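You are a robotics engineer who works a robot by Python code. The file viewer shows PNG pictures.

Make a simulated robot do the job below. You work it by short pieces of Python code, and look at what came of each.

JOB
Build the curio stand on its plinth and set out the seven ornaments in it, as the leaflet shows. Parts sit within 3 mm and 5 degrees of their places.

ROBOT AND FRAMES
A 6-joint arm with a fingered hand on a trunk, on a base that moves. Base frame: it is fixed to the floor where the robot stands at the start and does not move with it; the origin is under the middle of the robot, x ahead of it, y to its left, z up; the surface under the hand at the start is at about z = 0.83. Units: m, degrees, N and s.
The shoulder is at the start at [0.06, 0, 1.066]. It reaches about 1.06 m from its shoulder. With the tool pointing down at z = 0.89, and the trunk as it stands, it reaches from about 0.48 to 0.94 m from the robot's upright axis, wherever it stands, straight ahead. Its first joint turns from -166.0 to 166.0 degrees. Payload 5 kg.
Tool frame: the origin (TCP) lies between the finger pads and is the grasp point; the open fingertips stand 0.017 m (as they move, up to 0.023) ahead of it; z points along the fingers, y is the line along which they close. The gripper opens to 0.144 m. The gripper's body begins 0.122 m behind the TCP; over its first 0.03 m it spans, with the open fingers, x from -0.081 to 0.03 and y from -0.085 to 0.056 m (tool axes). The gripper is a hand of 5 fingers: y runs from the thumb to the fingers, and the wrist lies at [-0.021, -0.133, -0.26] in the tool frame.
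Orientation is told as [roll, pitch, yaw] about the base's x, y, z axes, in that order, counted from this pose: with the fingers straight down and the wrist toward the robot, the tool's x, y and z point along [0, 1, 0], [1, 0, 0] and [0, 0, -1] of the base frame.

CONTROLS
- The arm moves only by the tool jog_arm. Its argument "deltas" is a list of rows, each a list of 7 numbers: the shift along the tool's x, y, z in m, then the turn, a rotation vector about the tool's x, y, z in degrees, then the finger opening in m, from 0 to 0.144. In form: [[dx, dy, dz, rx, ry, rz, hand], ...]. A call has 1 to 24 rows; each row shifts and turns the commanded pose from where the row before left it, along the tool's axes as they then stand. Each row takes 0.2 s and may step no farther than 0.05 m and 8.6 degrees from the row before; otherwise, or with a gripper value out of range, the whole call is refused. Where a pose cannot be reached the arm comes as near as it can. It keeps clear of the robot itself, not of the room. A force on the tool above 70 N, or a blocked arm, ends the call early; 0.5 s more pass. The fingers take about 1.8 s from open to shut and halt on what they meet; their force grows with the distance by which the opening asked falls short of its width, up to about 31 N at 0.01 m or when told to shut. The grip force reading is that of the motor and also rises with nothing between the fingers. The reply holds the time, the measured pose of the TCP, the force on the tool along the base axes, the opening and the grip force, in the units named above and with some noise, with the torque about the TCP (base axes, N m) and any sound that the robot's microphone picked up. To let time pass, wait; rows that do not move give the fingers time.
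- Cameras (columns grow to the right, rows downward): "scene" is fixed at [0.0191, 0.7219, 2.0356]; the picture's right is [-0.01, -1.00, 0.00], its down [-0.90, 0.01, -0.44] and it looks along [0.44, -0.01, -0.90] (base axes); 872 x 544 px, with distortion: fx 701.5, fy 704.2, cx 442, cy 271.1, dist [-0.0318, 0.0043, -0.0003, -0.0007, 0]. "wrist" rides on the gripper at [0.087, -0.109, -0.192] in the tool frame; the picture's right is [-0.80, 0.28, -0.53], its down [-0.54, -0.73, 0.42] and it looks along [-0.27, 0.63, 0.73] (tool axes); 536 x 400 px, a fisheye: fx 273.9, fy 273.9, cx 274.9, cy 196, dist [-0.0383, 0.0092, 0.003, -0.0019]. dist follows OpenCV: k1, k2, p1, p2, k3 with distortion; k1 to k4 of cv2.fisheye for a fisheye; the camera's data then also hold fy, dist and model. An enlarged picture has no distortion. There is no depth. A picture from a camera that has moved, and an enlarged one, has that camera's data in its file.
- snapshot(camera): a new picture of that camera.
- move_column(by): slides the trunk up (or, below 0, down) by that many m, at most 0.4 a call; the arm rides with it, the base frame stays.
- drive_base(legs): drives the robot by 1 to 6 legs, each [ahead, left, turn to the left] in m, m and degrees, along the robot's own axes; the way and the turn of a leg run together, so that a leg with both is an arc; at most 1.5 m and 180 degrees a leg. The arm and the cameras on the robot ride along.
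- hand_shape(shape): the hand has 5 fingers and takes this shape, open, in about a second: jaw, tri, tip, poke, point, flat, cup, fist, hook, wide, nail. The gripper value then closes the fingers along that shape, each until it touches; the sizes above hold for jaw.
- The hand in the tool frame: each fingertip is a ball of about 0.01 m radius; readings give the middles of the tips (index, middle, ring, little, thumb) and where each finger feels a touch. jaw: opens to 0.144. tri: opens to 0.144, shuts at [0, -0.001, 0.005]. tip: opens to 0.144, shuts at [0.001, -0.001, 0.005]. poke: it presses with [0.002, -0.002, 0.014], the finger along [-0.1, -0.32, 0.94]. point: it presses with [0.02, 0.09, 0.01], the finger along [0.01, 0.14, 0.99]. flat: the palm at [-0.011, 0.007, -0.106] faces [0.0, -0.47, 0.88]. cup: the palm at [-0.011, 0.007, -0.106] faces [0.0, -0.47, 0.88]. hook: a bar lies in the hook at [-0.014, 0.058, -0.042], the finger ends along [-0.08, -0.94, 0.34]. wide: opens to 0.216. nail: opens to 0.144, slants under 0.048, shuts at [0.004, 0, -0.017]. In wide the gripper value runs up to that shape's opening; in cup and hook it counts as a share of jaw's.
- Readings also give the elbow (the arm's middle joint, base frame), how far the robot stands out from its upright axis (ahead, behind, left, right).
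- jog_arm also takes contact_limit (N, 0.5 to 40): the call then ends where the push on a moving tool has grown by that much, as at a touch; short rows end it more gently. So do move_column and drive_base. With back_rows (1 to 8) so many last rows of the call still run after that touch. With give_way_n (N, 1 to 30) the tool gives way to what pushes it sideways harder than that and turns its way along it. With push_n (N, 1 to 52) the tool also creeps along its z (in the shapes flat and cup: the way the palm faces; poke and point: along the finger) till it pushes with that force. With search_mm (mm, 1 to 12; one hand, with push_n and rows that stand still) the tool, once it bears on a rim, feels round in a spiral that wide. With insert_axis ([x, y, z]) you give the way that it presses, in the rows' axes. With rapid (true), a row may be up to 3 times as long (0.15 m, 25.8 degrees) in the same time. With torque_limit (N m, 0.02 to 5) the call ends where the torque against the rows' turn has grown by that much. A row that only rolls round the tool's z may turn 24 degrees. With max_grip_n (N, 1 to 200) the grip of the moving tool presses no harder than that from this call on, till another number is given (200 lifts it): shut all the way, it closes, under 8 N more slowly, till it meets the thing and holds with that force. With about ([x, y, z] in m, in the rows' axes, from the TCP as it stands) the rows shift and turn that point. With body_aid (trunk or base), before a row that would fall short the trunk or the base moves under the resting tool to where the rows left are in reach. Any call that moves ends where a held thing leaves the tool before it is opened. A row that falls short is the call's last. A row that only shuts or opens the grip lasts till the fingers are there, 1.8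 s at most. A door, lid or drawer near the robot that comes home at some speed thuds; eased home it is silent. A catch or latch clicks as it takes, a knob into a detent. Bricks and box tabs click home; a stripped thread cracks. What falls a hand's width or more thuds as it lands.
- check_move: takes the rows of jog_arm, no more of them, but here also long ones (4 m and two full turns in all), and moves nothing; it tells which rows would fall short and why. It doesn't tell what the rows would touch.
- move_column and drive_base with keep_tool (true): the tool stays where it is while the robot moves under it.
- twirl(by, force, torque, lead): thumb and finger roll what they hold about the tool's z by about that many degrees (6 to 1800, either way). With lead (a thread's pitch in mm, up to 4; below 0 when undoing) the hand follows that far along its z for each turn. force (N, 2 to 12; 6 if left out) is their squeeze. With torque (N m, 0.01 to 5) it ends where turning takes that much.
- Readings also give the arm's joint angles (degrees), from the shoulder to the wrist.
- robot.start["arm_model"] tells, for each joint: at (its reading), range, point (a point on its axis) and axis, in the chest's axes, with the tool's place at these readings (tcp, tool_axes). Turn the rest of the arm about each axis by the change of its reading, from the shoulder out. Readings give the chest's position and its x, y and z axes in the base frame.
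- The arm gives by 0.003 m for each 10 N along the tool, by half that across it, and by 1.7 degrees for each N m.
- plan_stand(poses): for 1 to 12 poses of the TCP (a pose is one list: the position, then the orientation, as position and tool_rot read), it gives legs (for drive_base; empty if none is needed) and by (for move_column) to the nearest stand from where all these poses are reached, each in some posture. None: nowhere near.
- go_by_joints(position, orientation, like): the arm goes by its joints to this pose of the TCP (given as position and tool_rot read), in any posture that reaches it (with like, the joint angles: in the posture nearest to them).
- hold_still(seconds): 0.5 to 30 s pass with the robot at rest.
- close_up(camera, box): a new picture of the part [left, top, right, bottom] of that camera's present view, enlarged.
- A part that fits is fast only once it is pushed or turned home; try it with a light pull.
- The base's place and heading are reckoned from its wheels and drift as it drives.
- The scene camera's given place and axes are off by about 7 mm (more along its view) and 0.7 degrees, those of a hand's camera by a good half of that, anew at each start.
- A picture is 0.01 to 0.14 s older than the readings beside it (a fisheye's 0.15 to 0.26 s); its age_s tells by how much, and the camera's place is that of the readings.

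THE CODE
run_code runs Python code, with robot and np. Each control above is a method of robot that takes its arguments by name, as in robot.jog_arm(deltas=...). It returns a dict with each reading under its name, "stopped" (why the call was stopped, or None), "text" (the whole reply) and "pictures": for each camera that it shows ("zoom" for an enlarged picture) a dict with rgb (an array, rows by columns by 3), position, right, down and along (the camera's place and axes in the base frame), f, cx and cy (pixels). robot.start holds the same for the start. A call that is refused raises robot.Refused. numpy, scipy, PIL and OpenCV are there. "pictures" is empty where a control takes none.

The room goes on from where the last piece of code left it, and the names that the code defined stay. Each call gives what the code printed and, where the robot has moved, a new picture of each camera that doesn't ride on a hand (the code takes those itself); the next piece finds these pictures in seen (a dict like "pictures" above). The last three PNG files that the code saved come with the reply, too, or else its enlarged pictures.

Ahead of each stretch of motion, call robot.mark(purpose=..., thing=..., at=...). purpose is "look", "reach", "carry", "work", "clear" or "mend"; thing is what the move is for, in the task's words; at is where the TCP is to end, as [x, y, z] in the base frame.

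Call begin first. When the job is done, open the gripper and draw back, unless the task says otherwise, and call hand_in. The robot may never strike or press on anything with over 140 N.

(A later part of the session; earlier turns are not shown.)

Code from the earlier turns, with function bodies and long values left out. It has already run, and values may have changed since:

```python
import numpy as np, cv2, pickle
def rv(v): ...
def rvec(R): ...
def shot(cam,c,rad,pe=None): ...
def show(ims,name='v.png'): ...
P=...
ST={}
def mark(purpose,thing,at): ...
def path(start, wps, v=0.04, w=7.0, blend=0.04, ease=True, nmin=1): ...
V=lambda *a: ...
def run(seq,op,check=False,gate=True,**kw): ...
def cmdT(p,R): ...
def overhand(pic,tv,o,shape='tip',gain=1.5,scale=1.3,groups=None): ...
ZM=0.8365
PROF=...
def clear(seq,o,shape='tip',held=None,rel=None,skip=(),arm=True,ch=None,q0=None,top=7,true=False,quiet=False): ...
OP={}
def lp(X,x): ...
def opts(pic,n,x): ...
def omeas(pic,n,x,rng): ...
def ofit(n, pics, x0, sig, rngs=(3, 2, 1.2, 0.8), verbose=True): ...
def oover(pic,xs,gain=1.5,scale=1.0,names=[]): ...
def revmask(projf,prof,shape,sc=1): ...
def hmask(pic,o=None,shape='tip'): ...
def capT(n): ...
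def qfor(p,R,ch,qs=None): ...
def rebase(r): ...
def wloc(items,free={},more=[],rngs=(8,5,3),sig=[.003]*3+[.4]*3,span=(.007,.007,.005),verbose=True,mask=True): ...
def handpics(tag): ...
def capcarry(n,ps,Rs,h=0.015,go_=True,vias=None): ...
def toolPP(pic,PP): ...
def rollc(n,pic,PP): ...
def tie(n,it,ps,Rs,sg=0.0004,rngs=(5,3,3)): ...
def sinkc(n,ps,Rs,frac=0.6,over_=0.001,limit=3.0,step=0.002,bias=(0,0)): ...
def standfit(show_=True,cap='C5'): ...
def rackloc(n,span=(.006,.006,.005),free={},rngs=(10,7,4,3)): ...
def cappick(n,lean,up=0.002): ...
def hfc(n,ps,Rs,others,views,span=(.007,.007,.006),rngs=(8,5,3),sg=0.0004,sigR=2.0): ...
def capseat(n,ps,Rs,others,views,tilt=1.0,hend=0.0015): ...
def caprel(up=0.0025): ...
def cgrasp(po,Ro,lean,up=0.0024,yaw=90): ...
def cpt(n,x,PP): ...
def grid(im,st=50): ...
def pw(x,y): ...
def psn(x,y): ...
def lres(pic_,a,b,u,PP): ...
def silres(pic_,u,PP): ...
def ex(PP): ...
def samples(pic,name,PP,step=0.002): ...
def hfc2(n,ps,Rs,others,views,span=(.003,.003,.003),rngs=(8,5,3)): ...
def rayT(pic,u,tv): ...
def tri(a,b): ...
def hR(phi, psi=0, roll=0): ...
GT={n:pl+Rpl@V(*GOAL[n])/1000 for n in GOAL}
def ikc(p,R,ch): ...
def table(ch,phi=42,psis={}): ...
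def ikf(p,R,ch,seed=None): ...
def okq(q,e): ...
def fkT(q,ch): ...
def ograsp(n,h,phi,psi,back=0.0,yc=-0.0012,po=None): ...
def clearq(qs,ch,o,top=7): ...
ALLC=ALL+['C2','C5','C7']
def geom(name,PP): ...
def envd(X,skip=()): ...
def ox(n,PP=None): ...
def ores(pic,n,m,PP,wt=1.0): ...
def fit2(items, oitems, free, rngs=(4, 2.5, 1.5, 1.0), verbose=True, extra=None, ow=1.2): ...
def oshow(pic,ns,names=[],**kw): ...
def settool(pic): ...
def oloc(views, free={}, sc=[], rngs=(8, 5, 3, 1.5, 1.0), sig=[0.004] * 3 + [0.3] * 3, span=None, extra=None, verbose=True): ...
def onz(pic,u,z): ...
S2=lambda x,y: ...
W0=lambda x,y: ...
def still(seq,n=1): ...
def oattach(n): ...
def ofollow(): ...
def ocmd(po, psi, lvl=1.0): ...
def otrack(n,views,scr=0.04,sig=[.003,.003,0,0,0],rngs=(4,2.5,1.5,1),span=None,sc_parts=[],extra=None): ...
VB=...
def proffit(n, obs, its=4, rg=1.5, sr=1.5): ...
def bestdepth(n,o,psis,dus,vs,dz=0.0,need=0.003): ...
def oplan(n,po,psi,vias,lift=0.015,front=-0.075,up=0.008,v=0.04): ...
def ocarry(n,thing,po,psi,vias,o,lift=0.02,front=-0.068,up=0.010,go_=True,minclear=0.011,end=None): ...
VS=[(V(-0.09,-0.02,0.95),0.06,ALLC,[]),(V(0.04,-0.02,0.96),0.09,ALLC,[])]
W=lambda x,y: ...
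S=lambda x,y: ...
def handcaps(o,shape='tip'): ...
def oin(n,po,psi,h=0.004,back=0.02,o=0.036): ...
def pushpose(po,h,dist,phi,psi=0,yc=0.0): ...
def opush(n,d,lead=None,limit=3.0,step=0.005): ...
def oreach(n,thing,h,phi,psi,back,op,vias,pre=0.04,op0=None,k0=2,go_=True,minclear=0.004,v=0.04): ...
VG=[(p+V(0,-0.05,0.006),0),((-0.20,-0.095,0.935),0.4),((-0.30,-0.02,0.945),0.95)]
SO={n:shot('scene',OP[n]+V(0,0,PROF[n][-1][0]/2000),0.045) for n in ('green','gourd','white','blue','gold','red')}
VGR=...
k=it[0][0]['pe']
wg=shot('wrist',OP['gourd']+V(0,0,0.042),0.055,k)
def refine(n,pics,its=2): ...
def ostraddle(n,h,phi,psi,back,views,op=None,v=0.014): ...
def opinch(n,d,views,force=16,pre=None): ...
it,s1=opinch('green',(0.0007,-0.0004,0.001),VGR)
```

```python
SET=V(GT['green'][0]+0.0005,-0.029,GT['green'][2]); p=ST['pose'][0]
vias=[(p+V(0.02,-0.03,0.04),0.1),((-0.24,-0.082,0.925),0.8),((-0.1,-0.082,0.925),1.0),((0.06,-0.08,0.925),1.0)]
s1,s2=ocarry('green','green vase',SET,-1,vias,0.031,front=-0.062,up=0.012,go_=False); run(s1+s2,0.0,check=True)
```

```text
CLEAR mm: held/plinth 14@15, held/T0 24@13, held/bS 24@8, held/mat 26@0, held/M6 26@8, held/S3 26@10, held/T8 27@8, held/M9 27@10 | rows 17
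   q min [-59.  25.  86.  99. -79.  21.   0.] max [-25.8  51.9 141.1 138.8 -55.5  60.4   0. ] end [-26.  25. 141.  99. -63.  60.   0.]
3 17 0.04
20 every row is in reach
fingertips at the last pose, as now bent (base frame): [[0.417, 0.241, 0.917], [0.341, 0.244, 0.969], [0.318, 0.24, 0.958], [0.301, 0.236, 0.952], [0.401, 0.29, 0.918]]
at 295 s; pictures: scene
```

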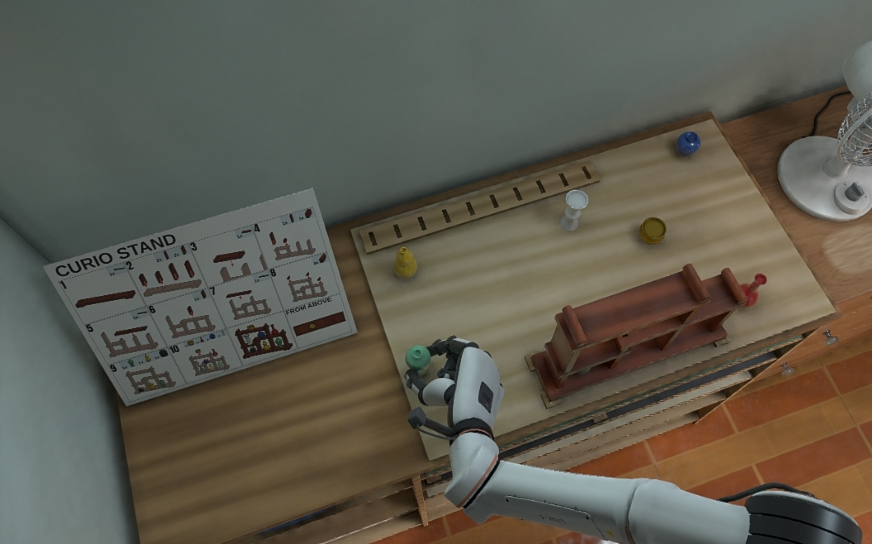

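```python
def olift(n,thing,at,views,lift=0.02):
    p,R=ST['pose']; mark('carry',thing,at); old=ST['rel']
    r=run(still(path((p,R),[(p+V(0,0,lift),R)],v=0.008,ease=False)),0.0); ofollow()
    it,s1=otrack(n,views,sig=[.0015,.0015,.001,3,3]); oattach(n); print('slip',ST['rel'][0]-old[0]); return np.hypot(*ox(n)[3:5])
def ocarry2(n,po,psi,vias,o,front=-0.068,up=0.010,minclear=0.011,end=None,go_=True):
    pc,Rc=ocmd(po,psi); p,R=ST['pose']; d=pc-po
    end=V(pc[0],front+d[1],pc[2]+up) if end is None else pc+end
    wps=[(V(*x),rv(rvec(Rc@R.T)*f)@R) for x,f in vias]+[(end,Rc)]
    for v in (0.04,0.043,0.046,0.049):
        s2=still(path((p,R),wps,v=v,w=7.5,blend=0.05))
        if len(s2)<=24: break
    L,Q=clear(s2,o,held=n,top=8)
    if not go_: run(s2,0.0,check=True); return
    assert L[0][1][0]>=minclear and len(s2)<=24
    r=run(s2,0.0); ofollow(); return r
t=olift('green','green vase',ocmd(SET,-1)[0]+ST['off'],VGR); print(t); assert t<3
r=ocarry2('green',SET,-1,vias,0.031,front=-0.062,up=0.012)
VS2=[(V(0.06,-0.02,0.99),0.06,ALLC,[]),(V(0.15,-0.02,0.93),0.07,ALLC,[])]; RP=['plinth','T0','T4','bM']
it,s1=otrack('green',VS2,sig=[.002,.002,.002,1.5,1.5],span=(.007,.007,.006),sc_parts=RP,rngs=(3,2,1.3,1),scr=0.06)
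old=ST['rel']; oattach('green'); print(old[0],ST['rel'][0])
```

```text
t=295.8 stop: None | p [-0.3627  0.0862  0.9042] F [-0.1 -0.6 -1.8] open 0.03 grip 16.1 tips [0.0007, 0.0231, 0.0054] [0.0001, -0.0282, 0.0039] q [-48.7, 53.1, 0.0, 84.3, 109.6, -54.4, 20.0]
   > touch: [[0.0026, 0.0165, 0.005], -, -, -, [0.0027, -0.0198, 0.0043]]
pe100 [ 0.0044 -0.0014 -0.0008  0.1281 -0.02   -0.1003] +- [0.0004 0.0004 0.0007 0.091  0.0787 0.0194]
o_green [-0.3665  0.0911  0.8569 -0.3768 -0.4853] +- [0.0004 0.0004 0.0007 0.3174 0.3132]
ofit [('green', 83, 87, 0.21), ('gourd', 118, 122, 0.29), ('green', 95, 95, 0.15)]
tool seen [-0.3604  0.0859  0.9039] off [ 0.0026 -0.0014 -0.0001] [ 0.2546  0.0895 -0.2617] read-cmd [ 0.0003 -0.0011  0.0002]
slip [ 0.0001 -0.0004  0.0001]
0.6144236570513675
CLEAR mm: held/plinth 14@16, held/T0 24@14, held/bS 24@8, held/mat 26@0, held/M6 26@8, held/S3 27@11, held/T8 27@8, held/M9 27@11 | rows 18
   q min [-59.  25.  86.  99. -80.  21.   0.] max [-25.8  52.  141.1 139.1 -55.5  60.3   0. ] end [-26.  25. 141.  99. -63.  60.   0.]
t=300.4 stop: None | p [ 0.1009 -0.067   0.9195] F [-0.3 -0.5 -0.3] open 0.0302 grip 16.3 tips [-0.0006, 0.024, 0.0047] [0.0, -0.0271, 0.0038] q [-25.8, 24.7, 0.0, 140.8, 99.6, -62.8, 59.6]
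   > touch: [[0.0015, 0.0173, 0.0048], -, -, -, [0.0022, -0.0194, 0.0054]]
coarse pe101 [ 0.004 -0.001 -0.001]
pe101 [ 0.0091 -0.0054 -0.0018  0.1367  0.016  -0.108 ] +- [0.0002 0.0003 0.0002 0.0696 0.046  0.0688]
o_green [ 0.1044 -0.0634  0.8723 -0.5531 -0.0391] +- [0.0007 0.0004 0.0006 0.3376 0.5263]
ofit [('green', 86, 87, 0.28), ('green', 84, 85, 0.43)]
tool seen [ 0.1072 -0.0708  0.9179] off [ 0.0072 -0.0019 -0.002 ] [ 0.0496  0.1738 -0.1739] read-cmd [ 0.0009  0.0019 -0.0004]
[-0.0285 -0.0025  0.0382] [-0.028  -0.0032  0.0367]
at 300 s; pictures: scene, v1.png
```

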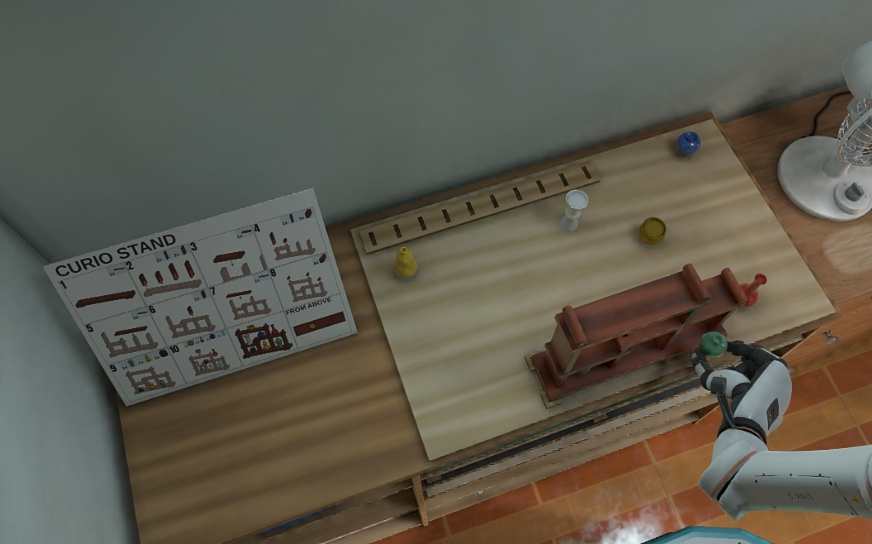

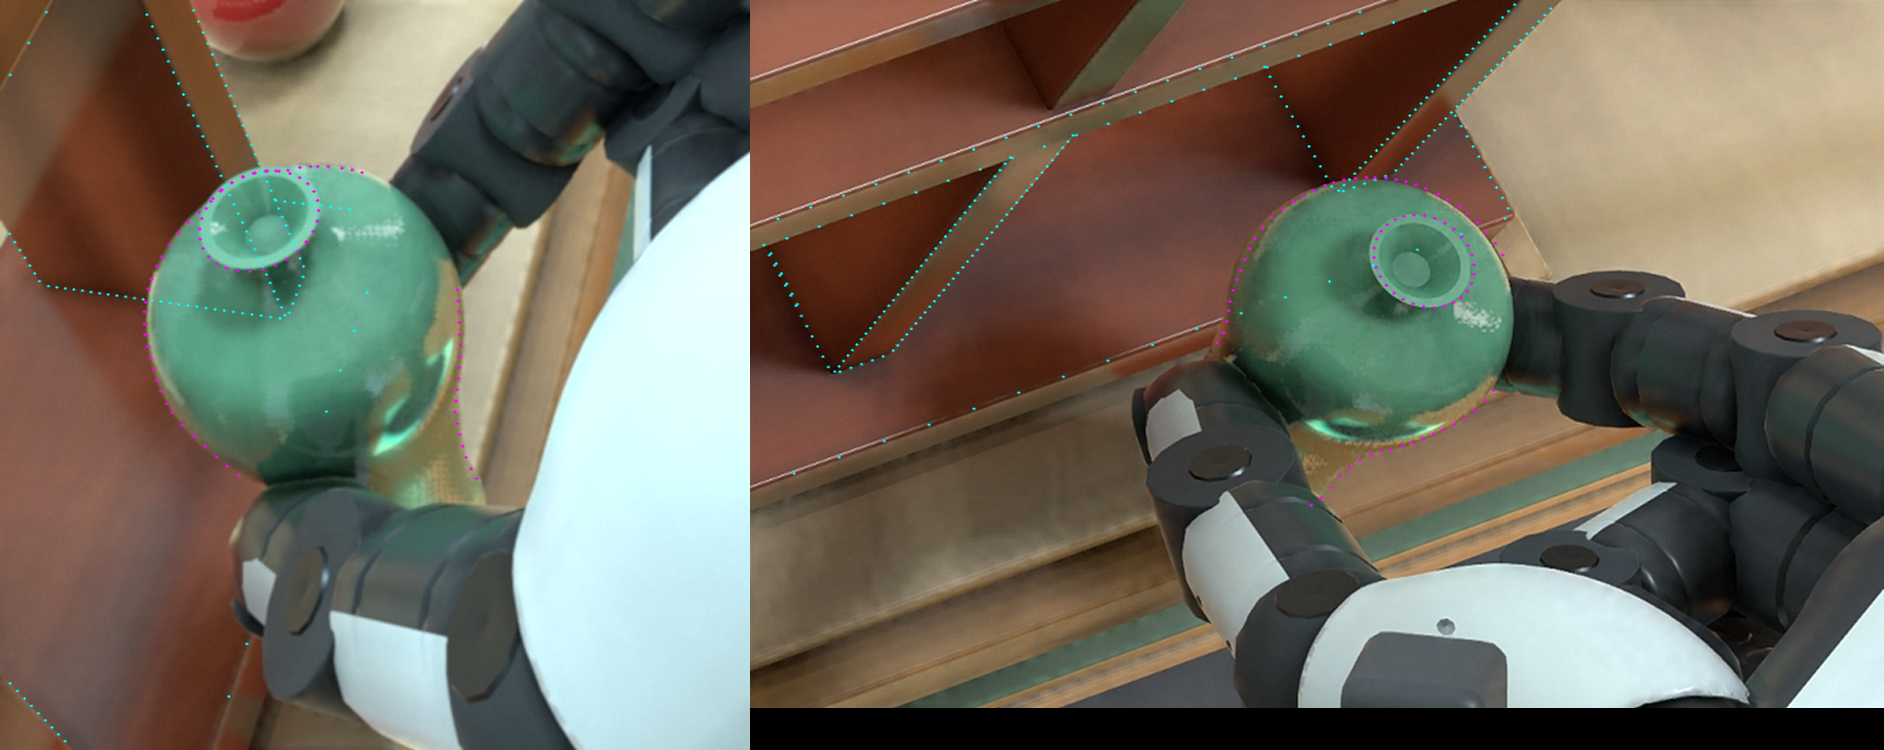

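```python
ST['rel']=old; ofollow()
r=oin('green',SET,-1,o=0.031); ofollow()
def ocheck(n,views,parts,SET,o_rel,skip=('plinth',)):
    rel=ST['rel']; it,s1=otrack(n,views,sig=[.001,.001,.0007,1,1],span=(.003,.003,.003),sc_parts=parts,rngs=(3,2,1.3,1),scr=0.06)
    seen_=ox(n).copy(); ST['rel']=rel; ofollow(); print('OFF seen',seen_[:3]-SET,seen_[3:],'by hand',ox(n)[:3]-SET)
    clear([ST['pose']],o_rel,skip=(n,)+tuple(skip),arm=False); return seen_
x=ocheck('green',VS2,RP,SET,0.040)
```

```text
CLEAR mm: held/plinth 4@5, index/T4 7@5, thumb/T0 7@5, held/bM 22@3, held/T0 23@5, held/T4 23@5, held/mat 28@5 | rows 7
   q min [-25.  25. 136.  98. -63.  58.   0.] max [-23.8  28.7 140.8  98.8 -62.6  60.6   0. ] end [-24.  29. 136.  98. -63.  58.   0.]
t=302.5 stop: None | p [ 0.0973 -0.0351  0.9128] F [ 0.3 -0.3 -1. ] open 0.0302 grip 15.9 tips [-0.0006, 0.024, 0.0047] [0.0, -0.0271, 0.0038] q [-24.2, 28.4, 0.0, 135.3, 99.1, -62.5, 57.6]
   > touch: [[0.0012, 0.0168, 0.0047], -, -, -, [0.003, -0.0196, 0.0044]]
coarse pe102 [ 0.     0.001 -0.001]
pe102 [ 0.0073 -0.005  -0.0016 -0.0807 -0.0501  0.0266] +- [0.0002 0.0002 0.0002 0.0556 0.0525 0.0632]
o_green [ 0.1009 -0.029   0.8646 -0.2911 -0.4102] +- [0.0005 0.0004 0.0005 0.2855 0.3799]
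ofit [('green', 85, 86, 0.21), ('green', 52, 52, 0.16)]
tool seen [ 0.1025 -0.0369  0.9106] off [ 0.0071 -0.0016 -0.0031] [0.0843 0.0747 0.0169] read-cmd [ 0.0019  0.0002 -0.0009]
OFF seen [0.0003 0.     0.0038] [-0.2911 -0.4102] by hand [-0.      0.0004  0.0029]
CLEAR mm: index/T4 3@0, thumb/T0 4@0, index/bM 35@0, thumb/bM 37@0 | rows 1
at 303 s; pictures: scene, v1.png
```

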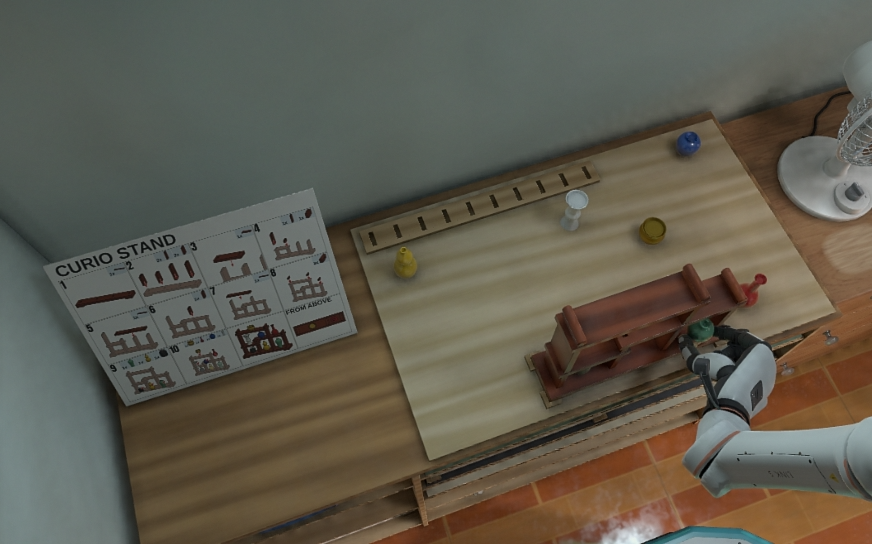

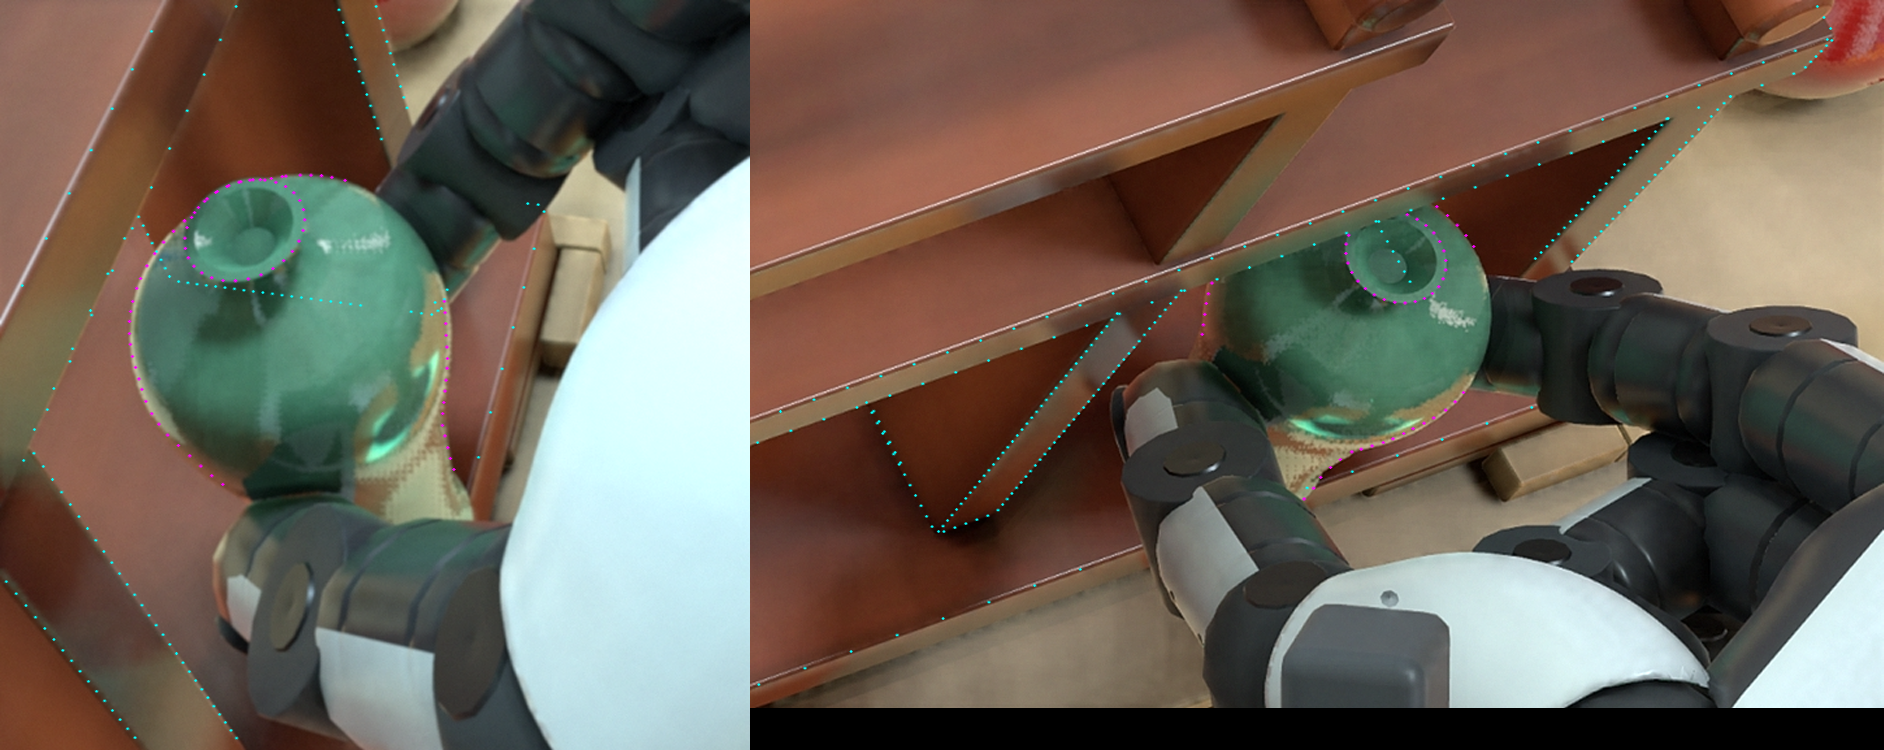

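```python
def odown(n,h,dxy=(0,0),over_=0.001,limit=2.5):
    p,R=ST['pose']; d=h+over_; N=int(np.ceil(d/0.0016))
    r=run(still([(p+V(dxy[0],dxy[1],-d*(i+1)/N),R) for i in range(N)]),0.0,contact_limit=limit); ofollow(); return r
r=odown('green',0.0031,(0,-0.0003))
x=ocheck('green',VS2,RP,SET,0.040)
```

```text
t=303.5 stop: None | p [ 0.0964 -0.0355  0.9095] F [-0.  -0.1 -1. ] open 0.0302 grip 15.6 tips [-0.0006, 0.024, 0.0047] [0.0, -0.0271, 0.0038] q [-24.4, 29.0, 0.0, 135.3, 98.8, -62.6, 58.4]
   > touch: [[0.001, 0.0168, 0.0058], -, -, -, [0.0029, -0.0207, 0.0052]]
coarse pe103 [0.    0.    0.002]
pe103 [ 0.0084 -0.0033 -0.0012  0.078  -0.0842  0.0157] +- [0.0002 0.0002 0.0002 0.0576 0.051  0.0626]
o_green [ 0.1007 -0.0295  0.8622 -0.2762 -0.4884] +- [0.0006 0.0004 0.0005 0.3325 0.4035]
ofit [('green', 85, 87, 0.21), ('green', 61, 61, 0.53)]
tool seen [ 0.1024 -0.0372  0.9079] off [ 0.007  -0.0016 -0.0017] [ 0.1586  0.0362 -0.0003] read-cmd [ 0.001   0.0002 -0.0001]
OFF seen [ 0.0001 -0.0005  0.0014] [-0.2762 -0.4884] by hand [-0.0001  0.0001  0.0001]
CLEAR mm: thumb/T0 4@0, index/T4 4@0, index/bM 37@0, thumb/bM 39@0 | rows 1
at 304 s; pictures: scene, v1.png
```

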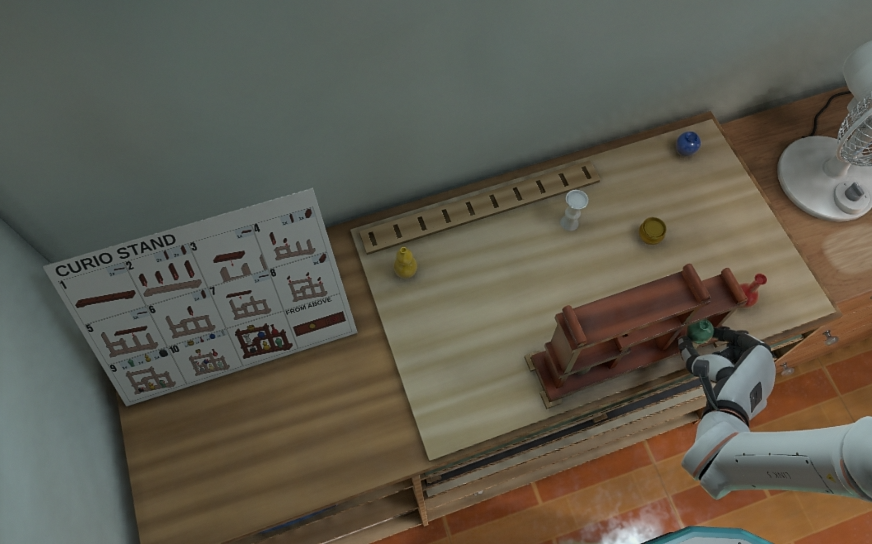

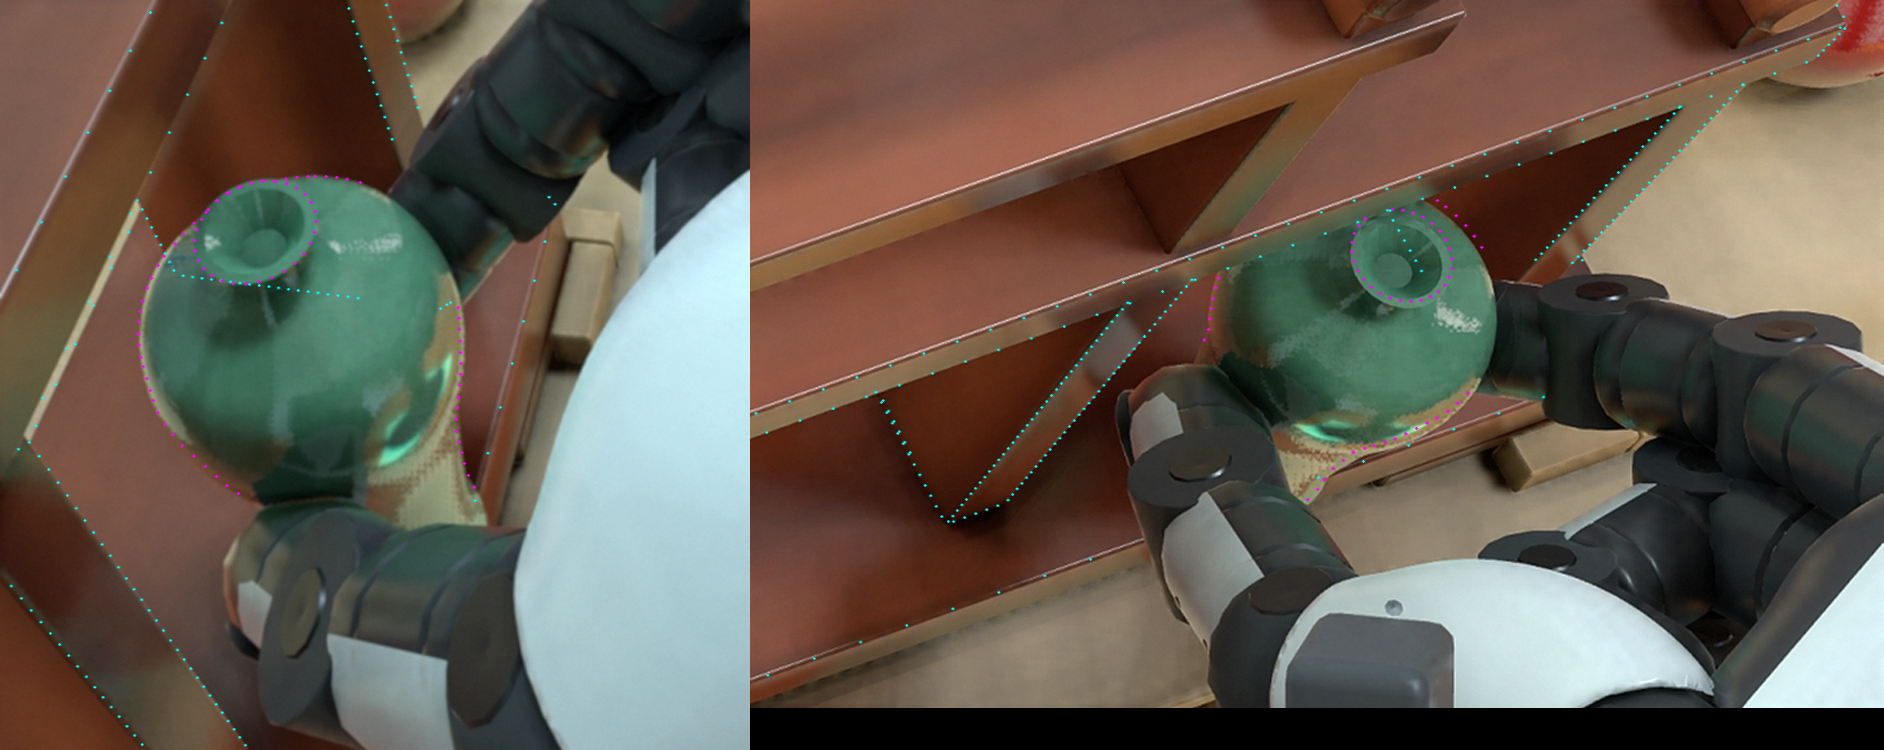

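```python
p,R=ST['pose']; p2=p+V(0,0,-0.0013)
r=run([(p2,R)]*3,0.0,contact_limit=2.5); ofollow(); print(ox('green')[:3]-SET)
```

```text
t=304.3 stop: None | p [ 0.0959 -0.0367  0.9097] F [ 0.3 -0.9  0.3] open 0.0302 grip 15.9 tips [-0.0006, 0.024, 0.0047] [0.0, -0.0271, 0.0038] q [-24.4, 29.2, 0.0, 135.2, 98.7, -62.6, 58.6]
   > mean force: [-0.44, 0.34, -0.07]
   > touch: [[0.0021, 0.0168, 0.0044], -, -, -, [0.0031, -0.0183, 0.0056]]
[-0.0001  0.0001 -0.0012]
at 304 s; pictures: scene
```

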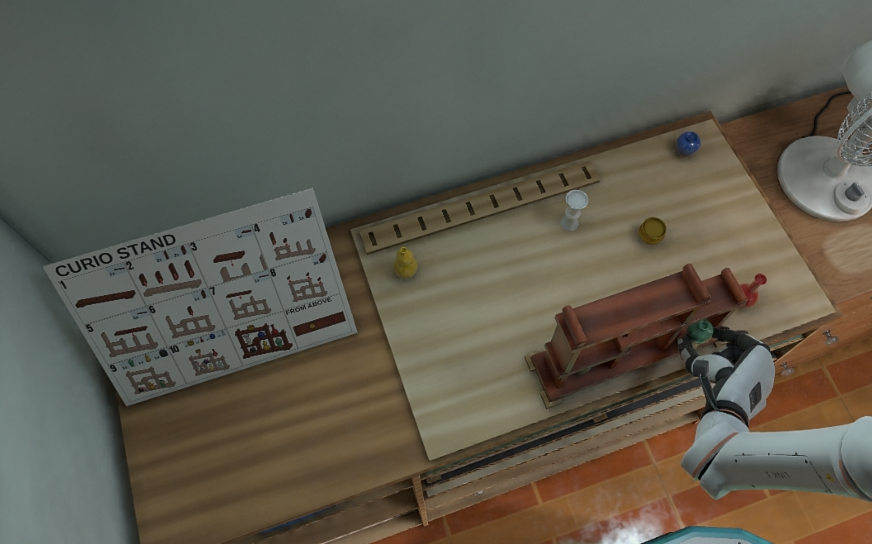

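```python
def oswap(n,thing,o_rel,h,dist,views,parts,phi=44,psi=0,backv=0.018,gap=0.008,zs=None,go_=True):
    P['o_'+n]=V(*ox(n)[:2],GT[n][2],0,0); OP[n]=ox(n)[:3].copy(); p,R=ST['pose']
    g,Rg=pushpose(OP[n],h,dist+gap,phi,psi); gc,Rc=cmdT(g,Rg)
    s2=path((p,R),[(p+V(0,-backv,0),R),(gc,Rc)],v=0.010,w=1.5,blend=0.008)
    seq=[(p,R),(p,R)]+still(s2,3); ops=[o_rel]*(2+len(s2)-1)+[0.010]*4
    clear(seq[:-3],o_rel,top=5); L,_=clear(seq[-4:],0.010,top=5)
    if not go_: return
    assert L[0][1][0]>0.002; ST['held']=None; mark('reach',thing,g); r=run(seq,ops)
    return oseen(n,views,parts)
def oseen(n,views,parts,rngs=(3,2,1.3,1)):
    it,s1=otrack(n,views,sig=[.003,.003,0,0,0],span=(.003,.003,.003),sc_parts=parts,rngs=rngs,scr=0.055)
    p,R=ST['tv']; tips=p+np.array(ST['r']['fingertips'])@R.T; print('OFF',ox(n)[:3]-GT[n],'tips',(tips[[0,4]]-OP[n])); return tips[[0,4]]-OP[n]
ST['off']=ST['off']+V(0,0,0.0005)
oswap('green','green vase',0.040,0.018,0.020,VS2,RP,go_=False)
t=oswap('green','green vase',0.040,0.018,0.020,VS2,RP)
```

```text
CLEAR mm: thumb/green -1@0, index/green 4@0, thumb/T0 4@0, index/T4 4@0, thumb/plinth 13@8 | rows 9
   q min [-25.  29. 135.  95. -63.  59.   0.] max [-23.8  32.  138.1  98.1 -62.7  64.7   0. ] end [-25.  32. 138.  95. -63.  65.   0.]
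CLEAR mm: index/green 6@0, thumb/green 7@0, thumb/plinth 13@0, index/plinth 14@0, thumb/T0 30@0 | rows 4
   q min [-25.  32. 138.  95. -63.  65.   0.] max [-24.9  32.  137.9  95.2 -62.7  64.7   0. ] end [-25.  32. 138.  95. -63.  65.   0.]
CLEAR mm: thumb/green -1@0, index/green 4@0, thumb/T0 4@0, index/T4 4@0, thumb/plinth 13@8 | rows 9
   q min [-25.  29. 135.  95. -63.  59.   0.] max [-23.8  32.  138.1  98.1 -62.7  64.7   0. ] end [-25.  32. 138.  95. -63.  65.   0.]
CLEAR mm: index/green 6@0, thumb/green 7@0, thumb/plinth 13@0, index/plinth 14@0, thumb/T0 30@0 | rows 4
   q min [-25.  32. 138.  95. -63.  65.   0.] max [-24.9  32.  137.9  95.2 -62.7  64.7   0. ] end [-25.  32. 138.  95. -63.  65.   0.]
t=308.0 stop: None | p [ 0.0937 -0.0583  0.8848] F [-0.1  0.8  0.6] open 0.0124 grip 8.8 tips [0.0018, 0.0079, 0.004] [0.0016, -0.0136, 0.0034] q [-25.6, 31.5, 0.0, 137.5, 96.5, -62.3, 63.6]
   > mean force: [-0.12, 0.15, -0.16]
coarse pe104 [ 0.    -0.001  0.   ]
pe104 [ 0.0082 -0.0047 -0.0014  0.1112  0.0162  0.1394] +- [0.0002 0.0003 0.0002 0.0647 0.0456 0.0689]
o_green [ 0.1    -0.0298  0.8608  0.      0.    ] +- [0.0001 0.0001 0.     0.     0.    ]
ofit [('green', 114, 115, 0.35), ('green', 99, 99, 0.26)]
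tool seen [ 0.1003 -0.061   0.8813] off [ 0.0067 -0.0021 -0.0022] [ 0.0158  0.1673 -0.2622] read-cmd [0.0002 0.0006 0.0013]
OFF [-0.0001 -0.0312  0.    ] tips [[ 0.0082 -0.0271  0.019 ]
 [-0.0133 -0.0276  0.0193]]
at 308 s; pictures: scene, v1.png
```

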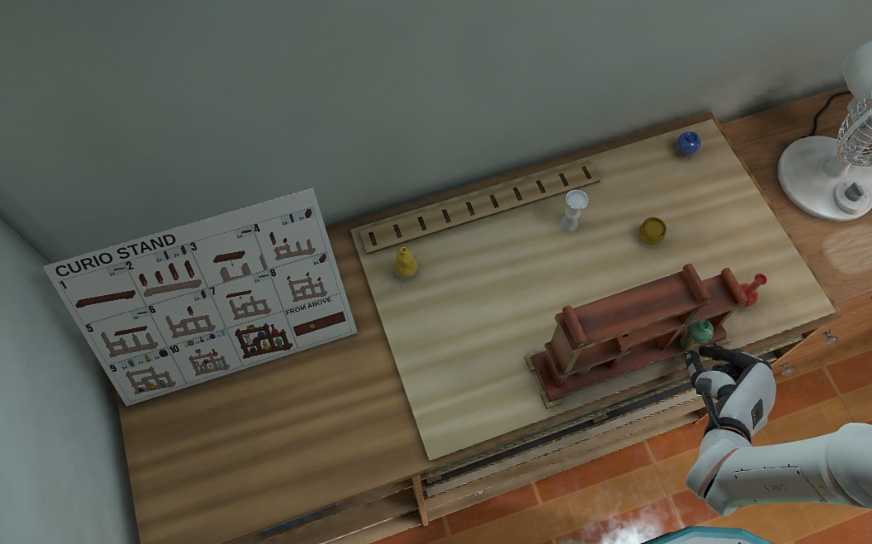

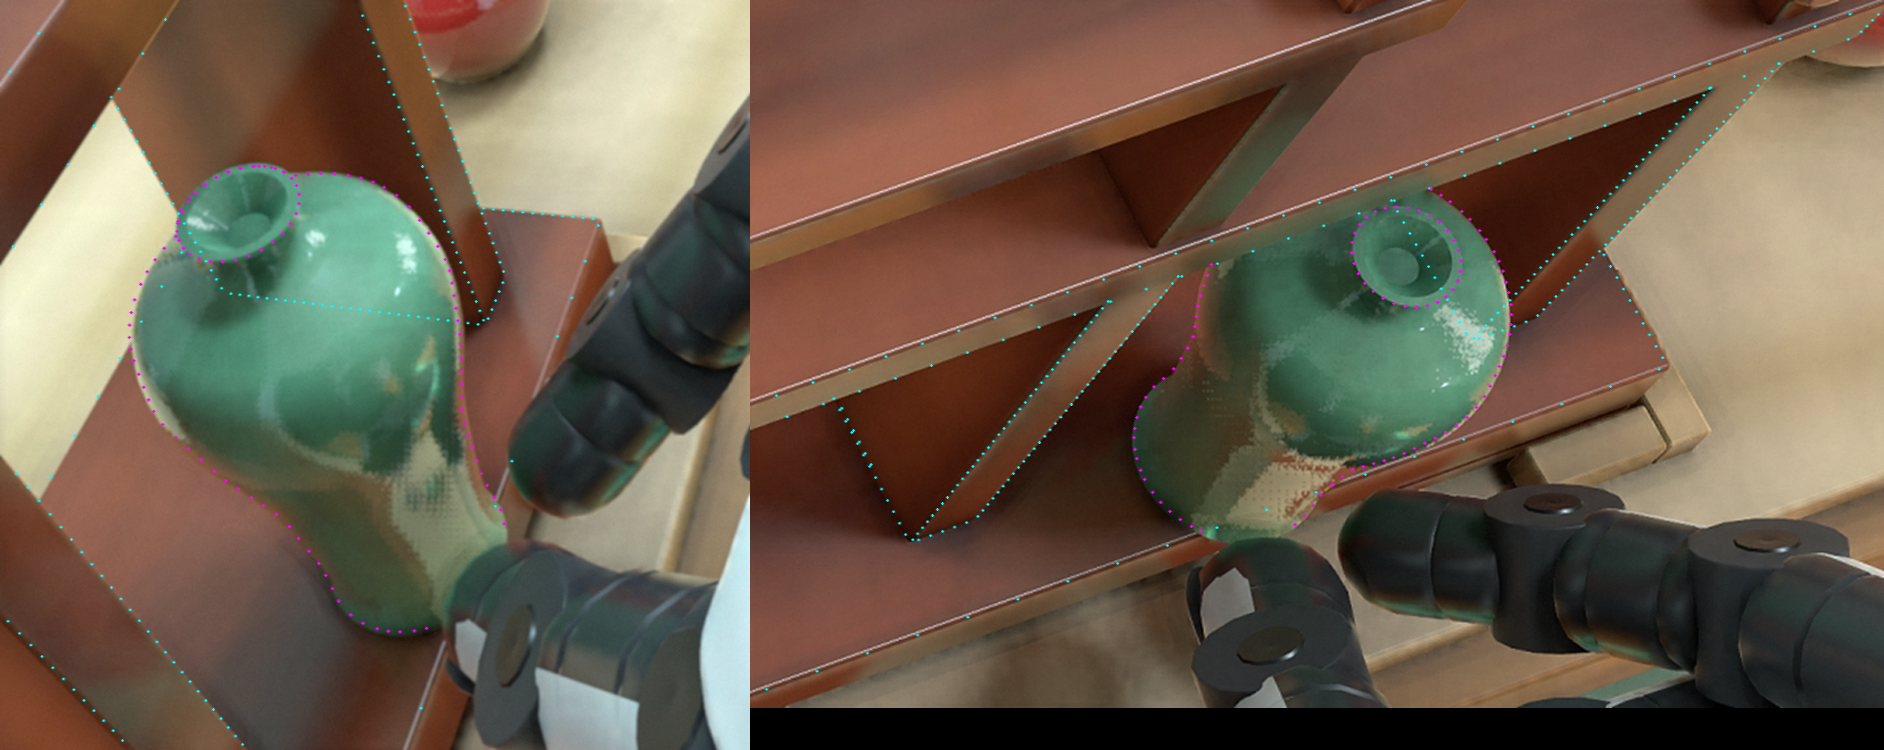

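```python
import inspect,glob
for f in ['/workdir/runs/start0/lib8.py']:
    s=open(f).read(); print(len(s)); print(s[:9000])
print(ST['pose'][0],ST['op'],ST['off'],ox('green'),GT['green'])
print(VS2,RP,VS,VGR,VB)
```

```text
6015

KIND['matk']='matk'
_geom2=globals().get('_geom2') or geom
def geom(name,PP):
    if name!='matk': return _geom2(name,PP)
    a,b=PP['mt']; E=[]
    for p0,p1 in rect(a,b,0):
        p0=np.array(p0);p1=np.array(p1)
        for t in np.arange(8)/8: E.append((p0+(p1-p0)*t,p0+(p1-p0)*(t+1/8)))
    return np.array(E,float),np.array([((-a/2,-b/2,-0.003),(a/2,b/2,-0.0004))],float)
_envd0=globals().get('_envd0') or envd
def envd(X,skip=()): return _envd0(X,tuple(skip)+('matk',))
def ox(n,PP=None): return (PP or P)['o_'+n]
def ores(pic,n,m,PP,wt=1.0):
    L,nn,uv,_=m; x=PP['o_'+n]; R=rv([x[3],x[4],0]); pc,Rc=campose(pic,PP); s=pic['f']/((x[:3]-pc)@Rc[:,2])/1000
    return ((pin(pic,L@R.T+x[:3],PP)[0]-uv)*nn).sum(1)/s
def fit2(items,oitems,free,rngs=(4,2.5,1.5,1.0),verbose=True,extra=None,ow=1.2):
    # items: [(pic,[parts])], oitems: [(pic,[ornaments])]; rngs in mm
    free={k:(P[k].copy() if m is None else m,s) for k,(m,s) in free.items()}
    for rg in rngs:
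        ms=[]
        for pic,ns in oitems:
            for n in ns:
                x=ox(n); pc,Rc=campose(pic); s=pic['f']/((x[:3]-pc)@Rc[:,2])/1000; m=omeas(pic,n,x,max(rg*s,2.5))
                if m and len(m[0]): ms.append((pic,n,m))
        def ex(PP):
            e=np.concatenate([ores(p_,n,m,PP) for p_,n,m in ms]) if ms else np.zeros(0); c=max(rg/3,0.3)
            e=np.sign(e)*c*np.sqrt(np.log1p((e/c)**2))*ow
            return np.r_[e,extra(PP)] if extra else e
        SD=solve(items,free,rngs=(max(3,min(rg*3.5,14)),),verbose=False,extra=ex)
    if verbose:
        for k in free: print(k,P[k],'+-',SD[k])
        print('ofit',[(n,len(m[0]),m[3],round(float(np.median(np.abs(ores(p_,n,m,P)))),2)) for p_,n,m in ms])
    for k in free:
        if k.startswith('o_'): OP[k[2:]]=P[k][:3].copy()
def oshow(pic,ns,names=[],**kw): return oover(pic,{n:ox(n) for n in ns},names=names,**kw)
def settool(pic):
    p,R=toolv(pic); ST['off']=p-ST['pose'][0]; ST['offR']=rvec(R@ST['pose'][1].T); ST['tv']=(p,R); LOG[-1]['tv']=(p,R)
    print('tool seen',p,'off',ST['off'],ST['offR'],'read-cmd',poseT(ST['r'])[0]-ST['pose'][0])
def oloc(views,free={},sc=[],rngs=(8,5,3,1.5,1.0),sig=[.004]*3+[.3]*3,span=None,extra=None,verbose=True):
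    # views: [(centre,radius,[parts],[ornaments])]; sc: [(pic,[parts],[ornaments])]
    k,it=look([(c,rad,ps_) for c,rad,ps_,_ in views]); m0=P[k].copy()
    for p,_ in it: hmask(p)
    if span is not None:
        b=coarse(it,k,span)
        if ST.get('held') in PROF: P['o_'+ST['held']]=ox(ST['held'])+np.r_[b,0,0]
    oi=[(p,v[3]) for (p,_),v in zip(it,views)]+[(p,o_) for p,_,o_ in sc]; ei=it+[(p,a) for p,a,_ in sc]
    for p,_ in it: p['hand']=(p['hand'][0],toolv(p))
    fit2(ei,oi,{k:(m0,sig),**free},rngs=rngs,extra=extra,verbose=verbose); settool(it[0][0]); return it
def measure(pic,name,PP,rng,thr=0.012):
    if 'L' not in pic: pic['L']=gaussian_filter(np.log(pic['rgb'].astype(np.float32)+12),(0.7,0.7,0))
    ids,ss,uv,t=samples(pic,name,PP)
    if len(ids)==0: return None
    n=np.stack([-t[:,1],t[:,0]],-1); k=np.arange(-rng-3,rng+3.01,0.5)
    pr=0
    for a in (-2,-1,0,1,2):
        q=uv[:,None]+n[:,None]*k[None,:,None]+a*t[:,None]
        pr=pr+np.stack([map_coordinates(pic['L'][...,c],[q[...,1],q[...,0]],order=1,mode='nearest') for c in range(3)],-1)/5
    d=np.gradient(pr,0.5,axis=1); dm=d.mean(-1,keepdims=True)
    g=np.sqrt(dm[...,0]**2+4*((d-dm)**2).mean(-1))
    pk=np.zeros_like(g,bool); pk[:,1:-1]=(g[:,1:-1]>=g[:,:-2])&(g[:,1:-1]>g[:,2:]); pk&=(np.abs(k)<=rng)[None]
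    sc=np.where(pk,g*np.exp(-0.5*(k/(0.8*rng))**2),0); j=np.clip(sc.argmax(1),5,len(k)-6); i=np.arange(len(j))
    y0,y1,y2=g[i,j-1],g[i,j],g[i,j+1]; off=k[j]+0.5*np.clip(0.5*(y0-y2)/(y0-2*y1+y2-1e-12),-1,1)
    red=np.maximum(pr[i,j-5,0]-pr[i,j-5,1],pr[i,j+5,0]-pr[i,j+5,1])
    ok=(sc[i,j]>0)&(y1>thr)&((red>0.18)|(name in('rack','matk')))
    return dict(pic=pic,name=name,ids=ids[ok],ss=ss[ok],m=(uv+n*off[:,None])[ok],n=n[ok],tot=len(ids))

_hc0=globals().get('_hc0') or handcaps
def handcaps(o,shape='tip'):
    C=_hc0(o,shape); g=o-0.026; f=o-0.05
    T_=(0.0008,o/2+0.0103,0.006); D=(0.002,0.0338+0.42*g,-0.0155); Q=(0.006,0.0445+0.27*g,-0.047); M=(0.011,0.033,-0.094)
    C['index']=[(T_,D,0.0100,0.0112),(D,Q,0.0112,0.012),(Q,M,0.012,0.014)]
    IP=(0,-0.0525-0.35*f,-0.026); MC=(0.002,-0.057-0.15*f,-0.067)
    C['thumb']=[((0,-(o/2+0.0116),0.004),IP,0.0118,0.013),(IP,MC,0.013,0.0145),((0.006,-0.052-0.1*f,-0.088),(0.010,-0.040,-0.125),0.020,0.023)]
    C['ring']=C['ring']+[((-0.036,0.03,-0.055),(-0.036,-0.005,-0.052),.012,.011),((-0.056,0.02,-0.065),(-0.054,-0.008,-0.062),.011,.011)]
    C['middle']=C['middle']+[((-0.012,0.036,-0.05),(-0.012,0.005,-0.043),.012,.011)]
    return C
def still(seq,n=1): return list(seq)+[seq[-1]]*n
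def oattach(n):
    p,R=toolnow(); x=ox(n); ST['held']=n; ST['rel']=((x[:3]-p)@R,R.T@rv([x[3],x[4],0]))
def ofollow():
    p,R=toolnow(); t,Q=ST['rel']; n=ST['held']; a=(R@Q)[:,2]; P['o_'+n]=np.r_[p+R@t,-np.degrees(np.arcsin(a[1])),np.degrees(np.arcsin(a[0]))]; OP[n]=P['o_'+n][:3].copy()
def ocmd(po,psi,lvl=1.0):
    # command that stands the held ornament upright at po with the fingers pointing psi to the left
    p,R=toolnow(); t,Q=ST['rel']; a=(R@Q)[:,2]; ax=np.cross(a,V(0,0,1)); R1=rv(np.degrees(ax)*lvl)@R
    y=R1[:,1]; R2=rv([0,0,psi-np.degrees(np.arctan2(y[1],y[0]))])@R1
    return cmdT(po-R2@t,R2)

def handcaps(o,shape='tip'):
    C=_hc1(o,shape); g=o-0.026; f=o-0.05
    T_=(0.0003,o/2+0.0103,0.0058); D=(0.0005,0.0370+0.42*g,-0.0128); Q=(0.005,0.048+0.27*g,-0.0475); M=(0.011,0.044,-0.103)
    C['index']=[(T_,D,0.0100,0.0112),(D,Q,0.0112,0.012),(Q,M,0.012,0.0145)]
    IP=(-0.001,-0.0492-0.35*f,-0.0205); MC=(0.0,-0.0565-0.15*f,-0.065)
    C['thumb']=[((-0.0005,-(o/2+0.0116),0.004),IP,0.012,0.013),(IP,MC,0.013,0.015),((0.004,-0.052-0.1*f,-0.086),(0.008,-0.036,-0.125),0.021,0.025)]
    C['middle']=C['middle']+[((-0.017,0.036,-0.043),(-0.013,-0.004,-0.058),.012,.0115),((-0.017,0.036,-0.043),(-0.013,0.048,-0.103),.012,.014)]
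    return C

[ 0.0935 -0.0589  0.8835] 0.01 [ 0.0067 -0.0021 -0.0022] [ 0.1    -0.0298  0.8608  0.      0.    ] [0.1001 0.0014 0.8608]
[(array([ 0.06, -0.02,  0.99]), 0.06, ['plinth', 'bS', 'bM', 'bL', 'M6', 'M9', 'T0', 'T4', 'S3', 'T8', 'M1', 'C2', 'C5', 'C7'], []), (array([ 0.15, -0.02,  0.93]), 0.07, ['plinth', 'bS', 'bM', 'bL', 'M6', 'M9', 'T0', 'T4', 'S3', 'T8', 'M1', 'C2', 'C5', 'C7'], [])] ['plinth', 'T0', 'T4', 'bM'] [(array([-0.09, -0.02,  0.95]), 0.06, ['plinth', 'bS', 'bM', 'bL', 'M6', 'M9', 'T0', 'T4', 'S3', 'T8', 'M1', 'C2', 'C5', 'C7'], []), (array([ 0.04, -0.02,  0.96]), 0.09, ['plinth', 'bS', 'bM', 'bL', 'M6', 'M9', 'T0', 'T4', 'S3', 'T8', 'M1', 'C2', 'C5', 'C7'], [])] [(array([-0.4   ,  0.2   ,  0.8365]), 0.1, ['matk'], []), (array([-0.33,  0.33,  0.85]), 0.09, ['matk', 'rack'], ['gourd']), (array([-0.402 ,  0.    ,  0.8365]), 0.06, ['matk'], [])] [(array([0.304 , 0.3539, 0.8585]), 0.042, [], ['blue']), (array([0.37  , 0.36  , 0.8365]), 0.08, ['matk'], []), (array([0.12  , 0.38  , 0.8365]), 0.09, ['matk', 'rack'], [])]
at 308 s; pictures: none, as the robot has not moved
```

```python
mark('work','green vase',V(0.1003,-0.023,0.880))
r=opush('green',(0,0.028,0),lead=(0.0003,0.003,-0.001))
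print(r['stopped'],r['force'] if 'force' in r else '')
P['o_green'][1]=-0.0058; OP['green']=ox('green')[:3].copy()
tp=oseen('green',VS2,RP)
```

```text
CLEAR mm: thumb/plinth 4@4, index/plinth 6@3, thumb/T0 7@6, index/T4 8@6, thumb/mat 29@0, index/mat 30@0, middle/T4 35@6 | rows 8
   q min [-25.  32. 133.  95. -63.  61.   0.] max [-22.9  33.9 137.4  95.  -61.6  64.8   0. ] end [-23.  34. 133.  95. -62.  61.   0.]
t=309.8 stop: None | p [ 0.0959 -0.0276  0.8842] F [ 0.   0.  -0.3] open 0.0102 grip 0.1 tips [0.0015, 0.015, 0.0062] [0.0002, -0.0161, 0.0038] q [-23.3, 33.1, 0.0, 133.1, 96.1, -61.1, 59.7]
None 
coarse pe105 [ 0.    -0.002  0.002]
pe105 [ 0.0084 -0.0066 -0.0016  0.021   0.1185  0.1277] +- [0.0002 0.0002 0.0002 0.0657 0.054  0.0655]
o_green [ 0.0994 -0.0074  0.8608  0.      0.    ] +- [0.0002 0.0002 0.     0.     0.    ]
ofit [('green', 70, 72, 0.37), ('green', 24, 24, 0.26)]
tool seen [ 0.1011 -0.0312  0.8813] off [ 0.0073 -0.0034 -0.0012] [-0.0624  0.2355 -0.2686] read-cmd [0.0021 0.0003 0.0017]
OFF [-0.0008 -0.0088  0.    ] tips [[ 0.0167 -0.0184  0.0172]
 [-0.0144 -0.0209  0.0181]]
at 310 s; pictures: scene, v1.png
```

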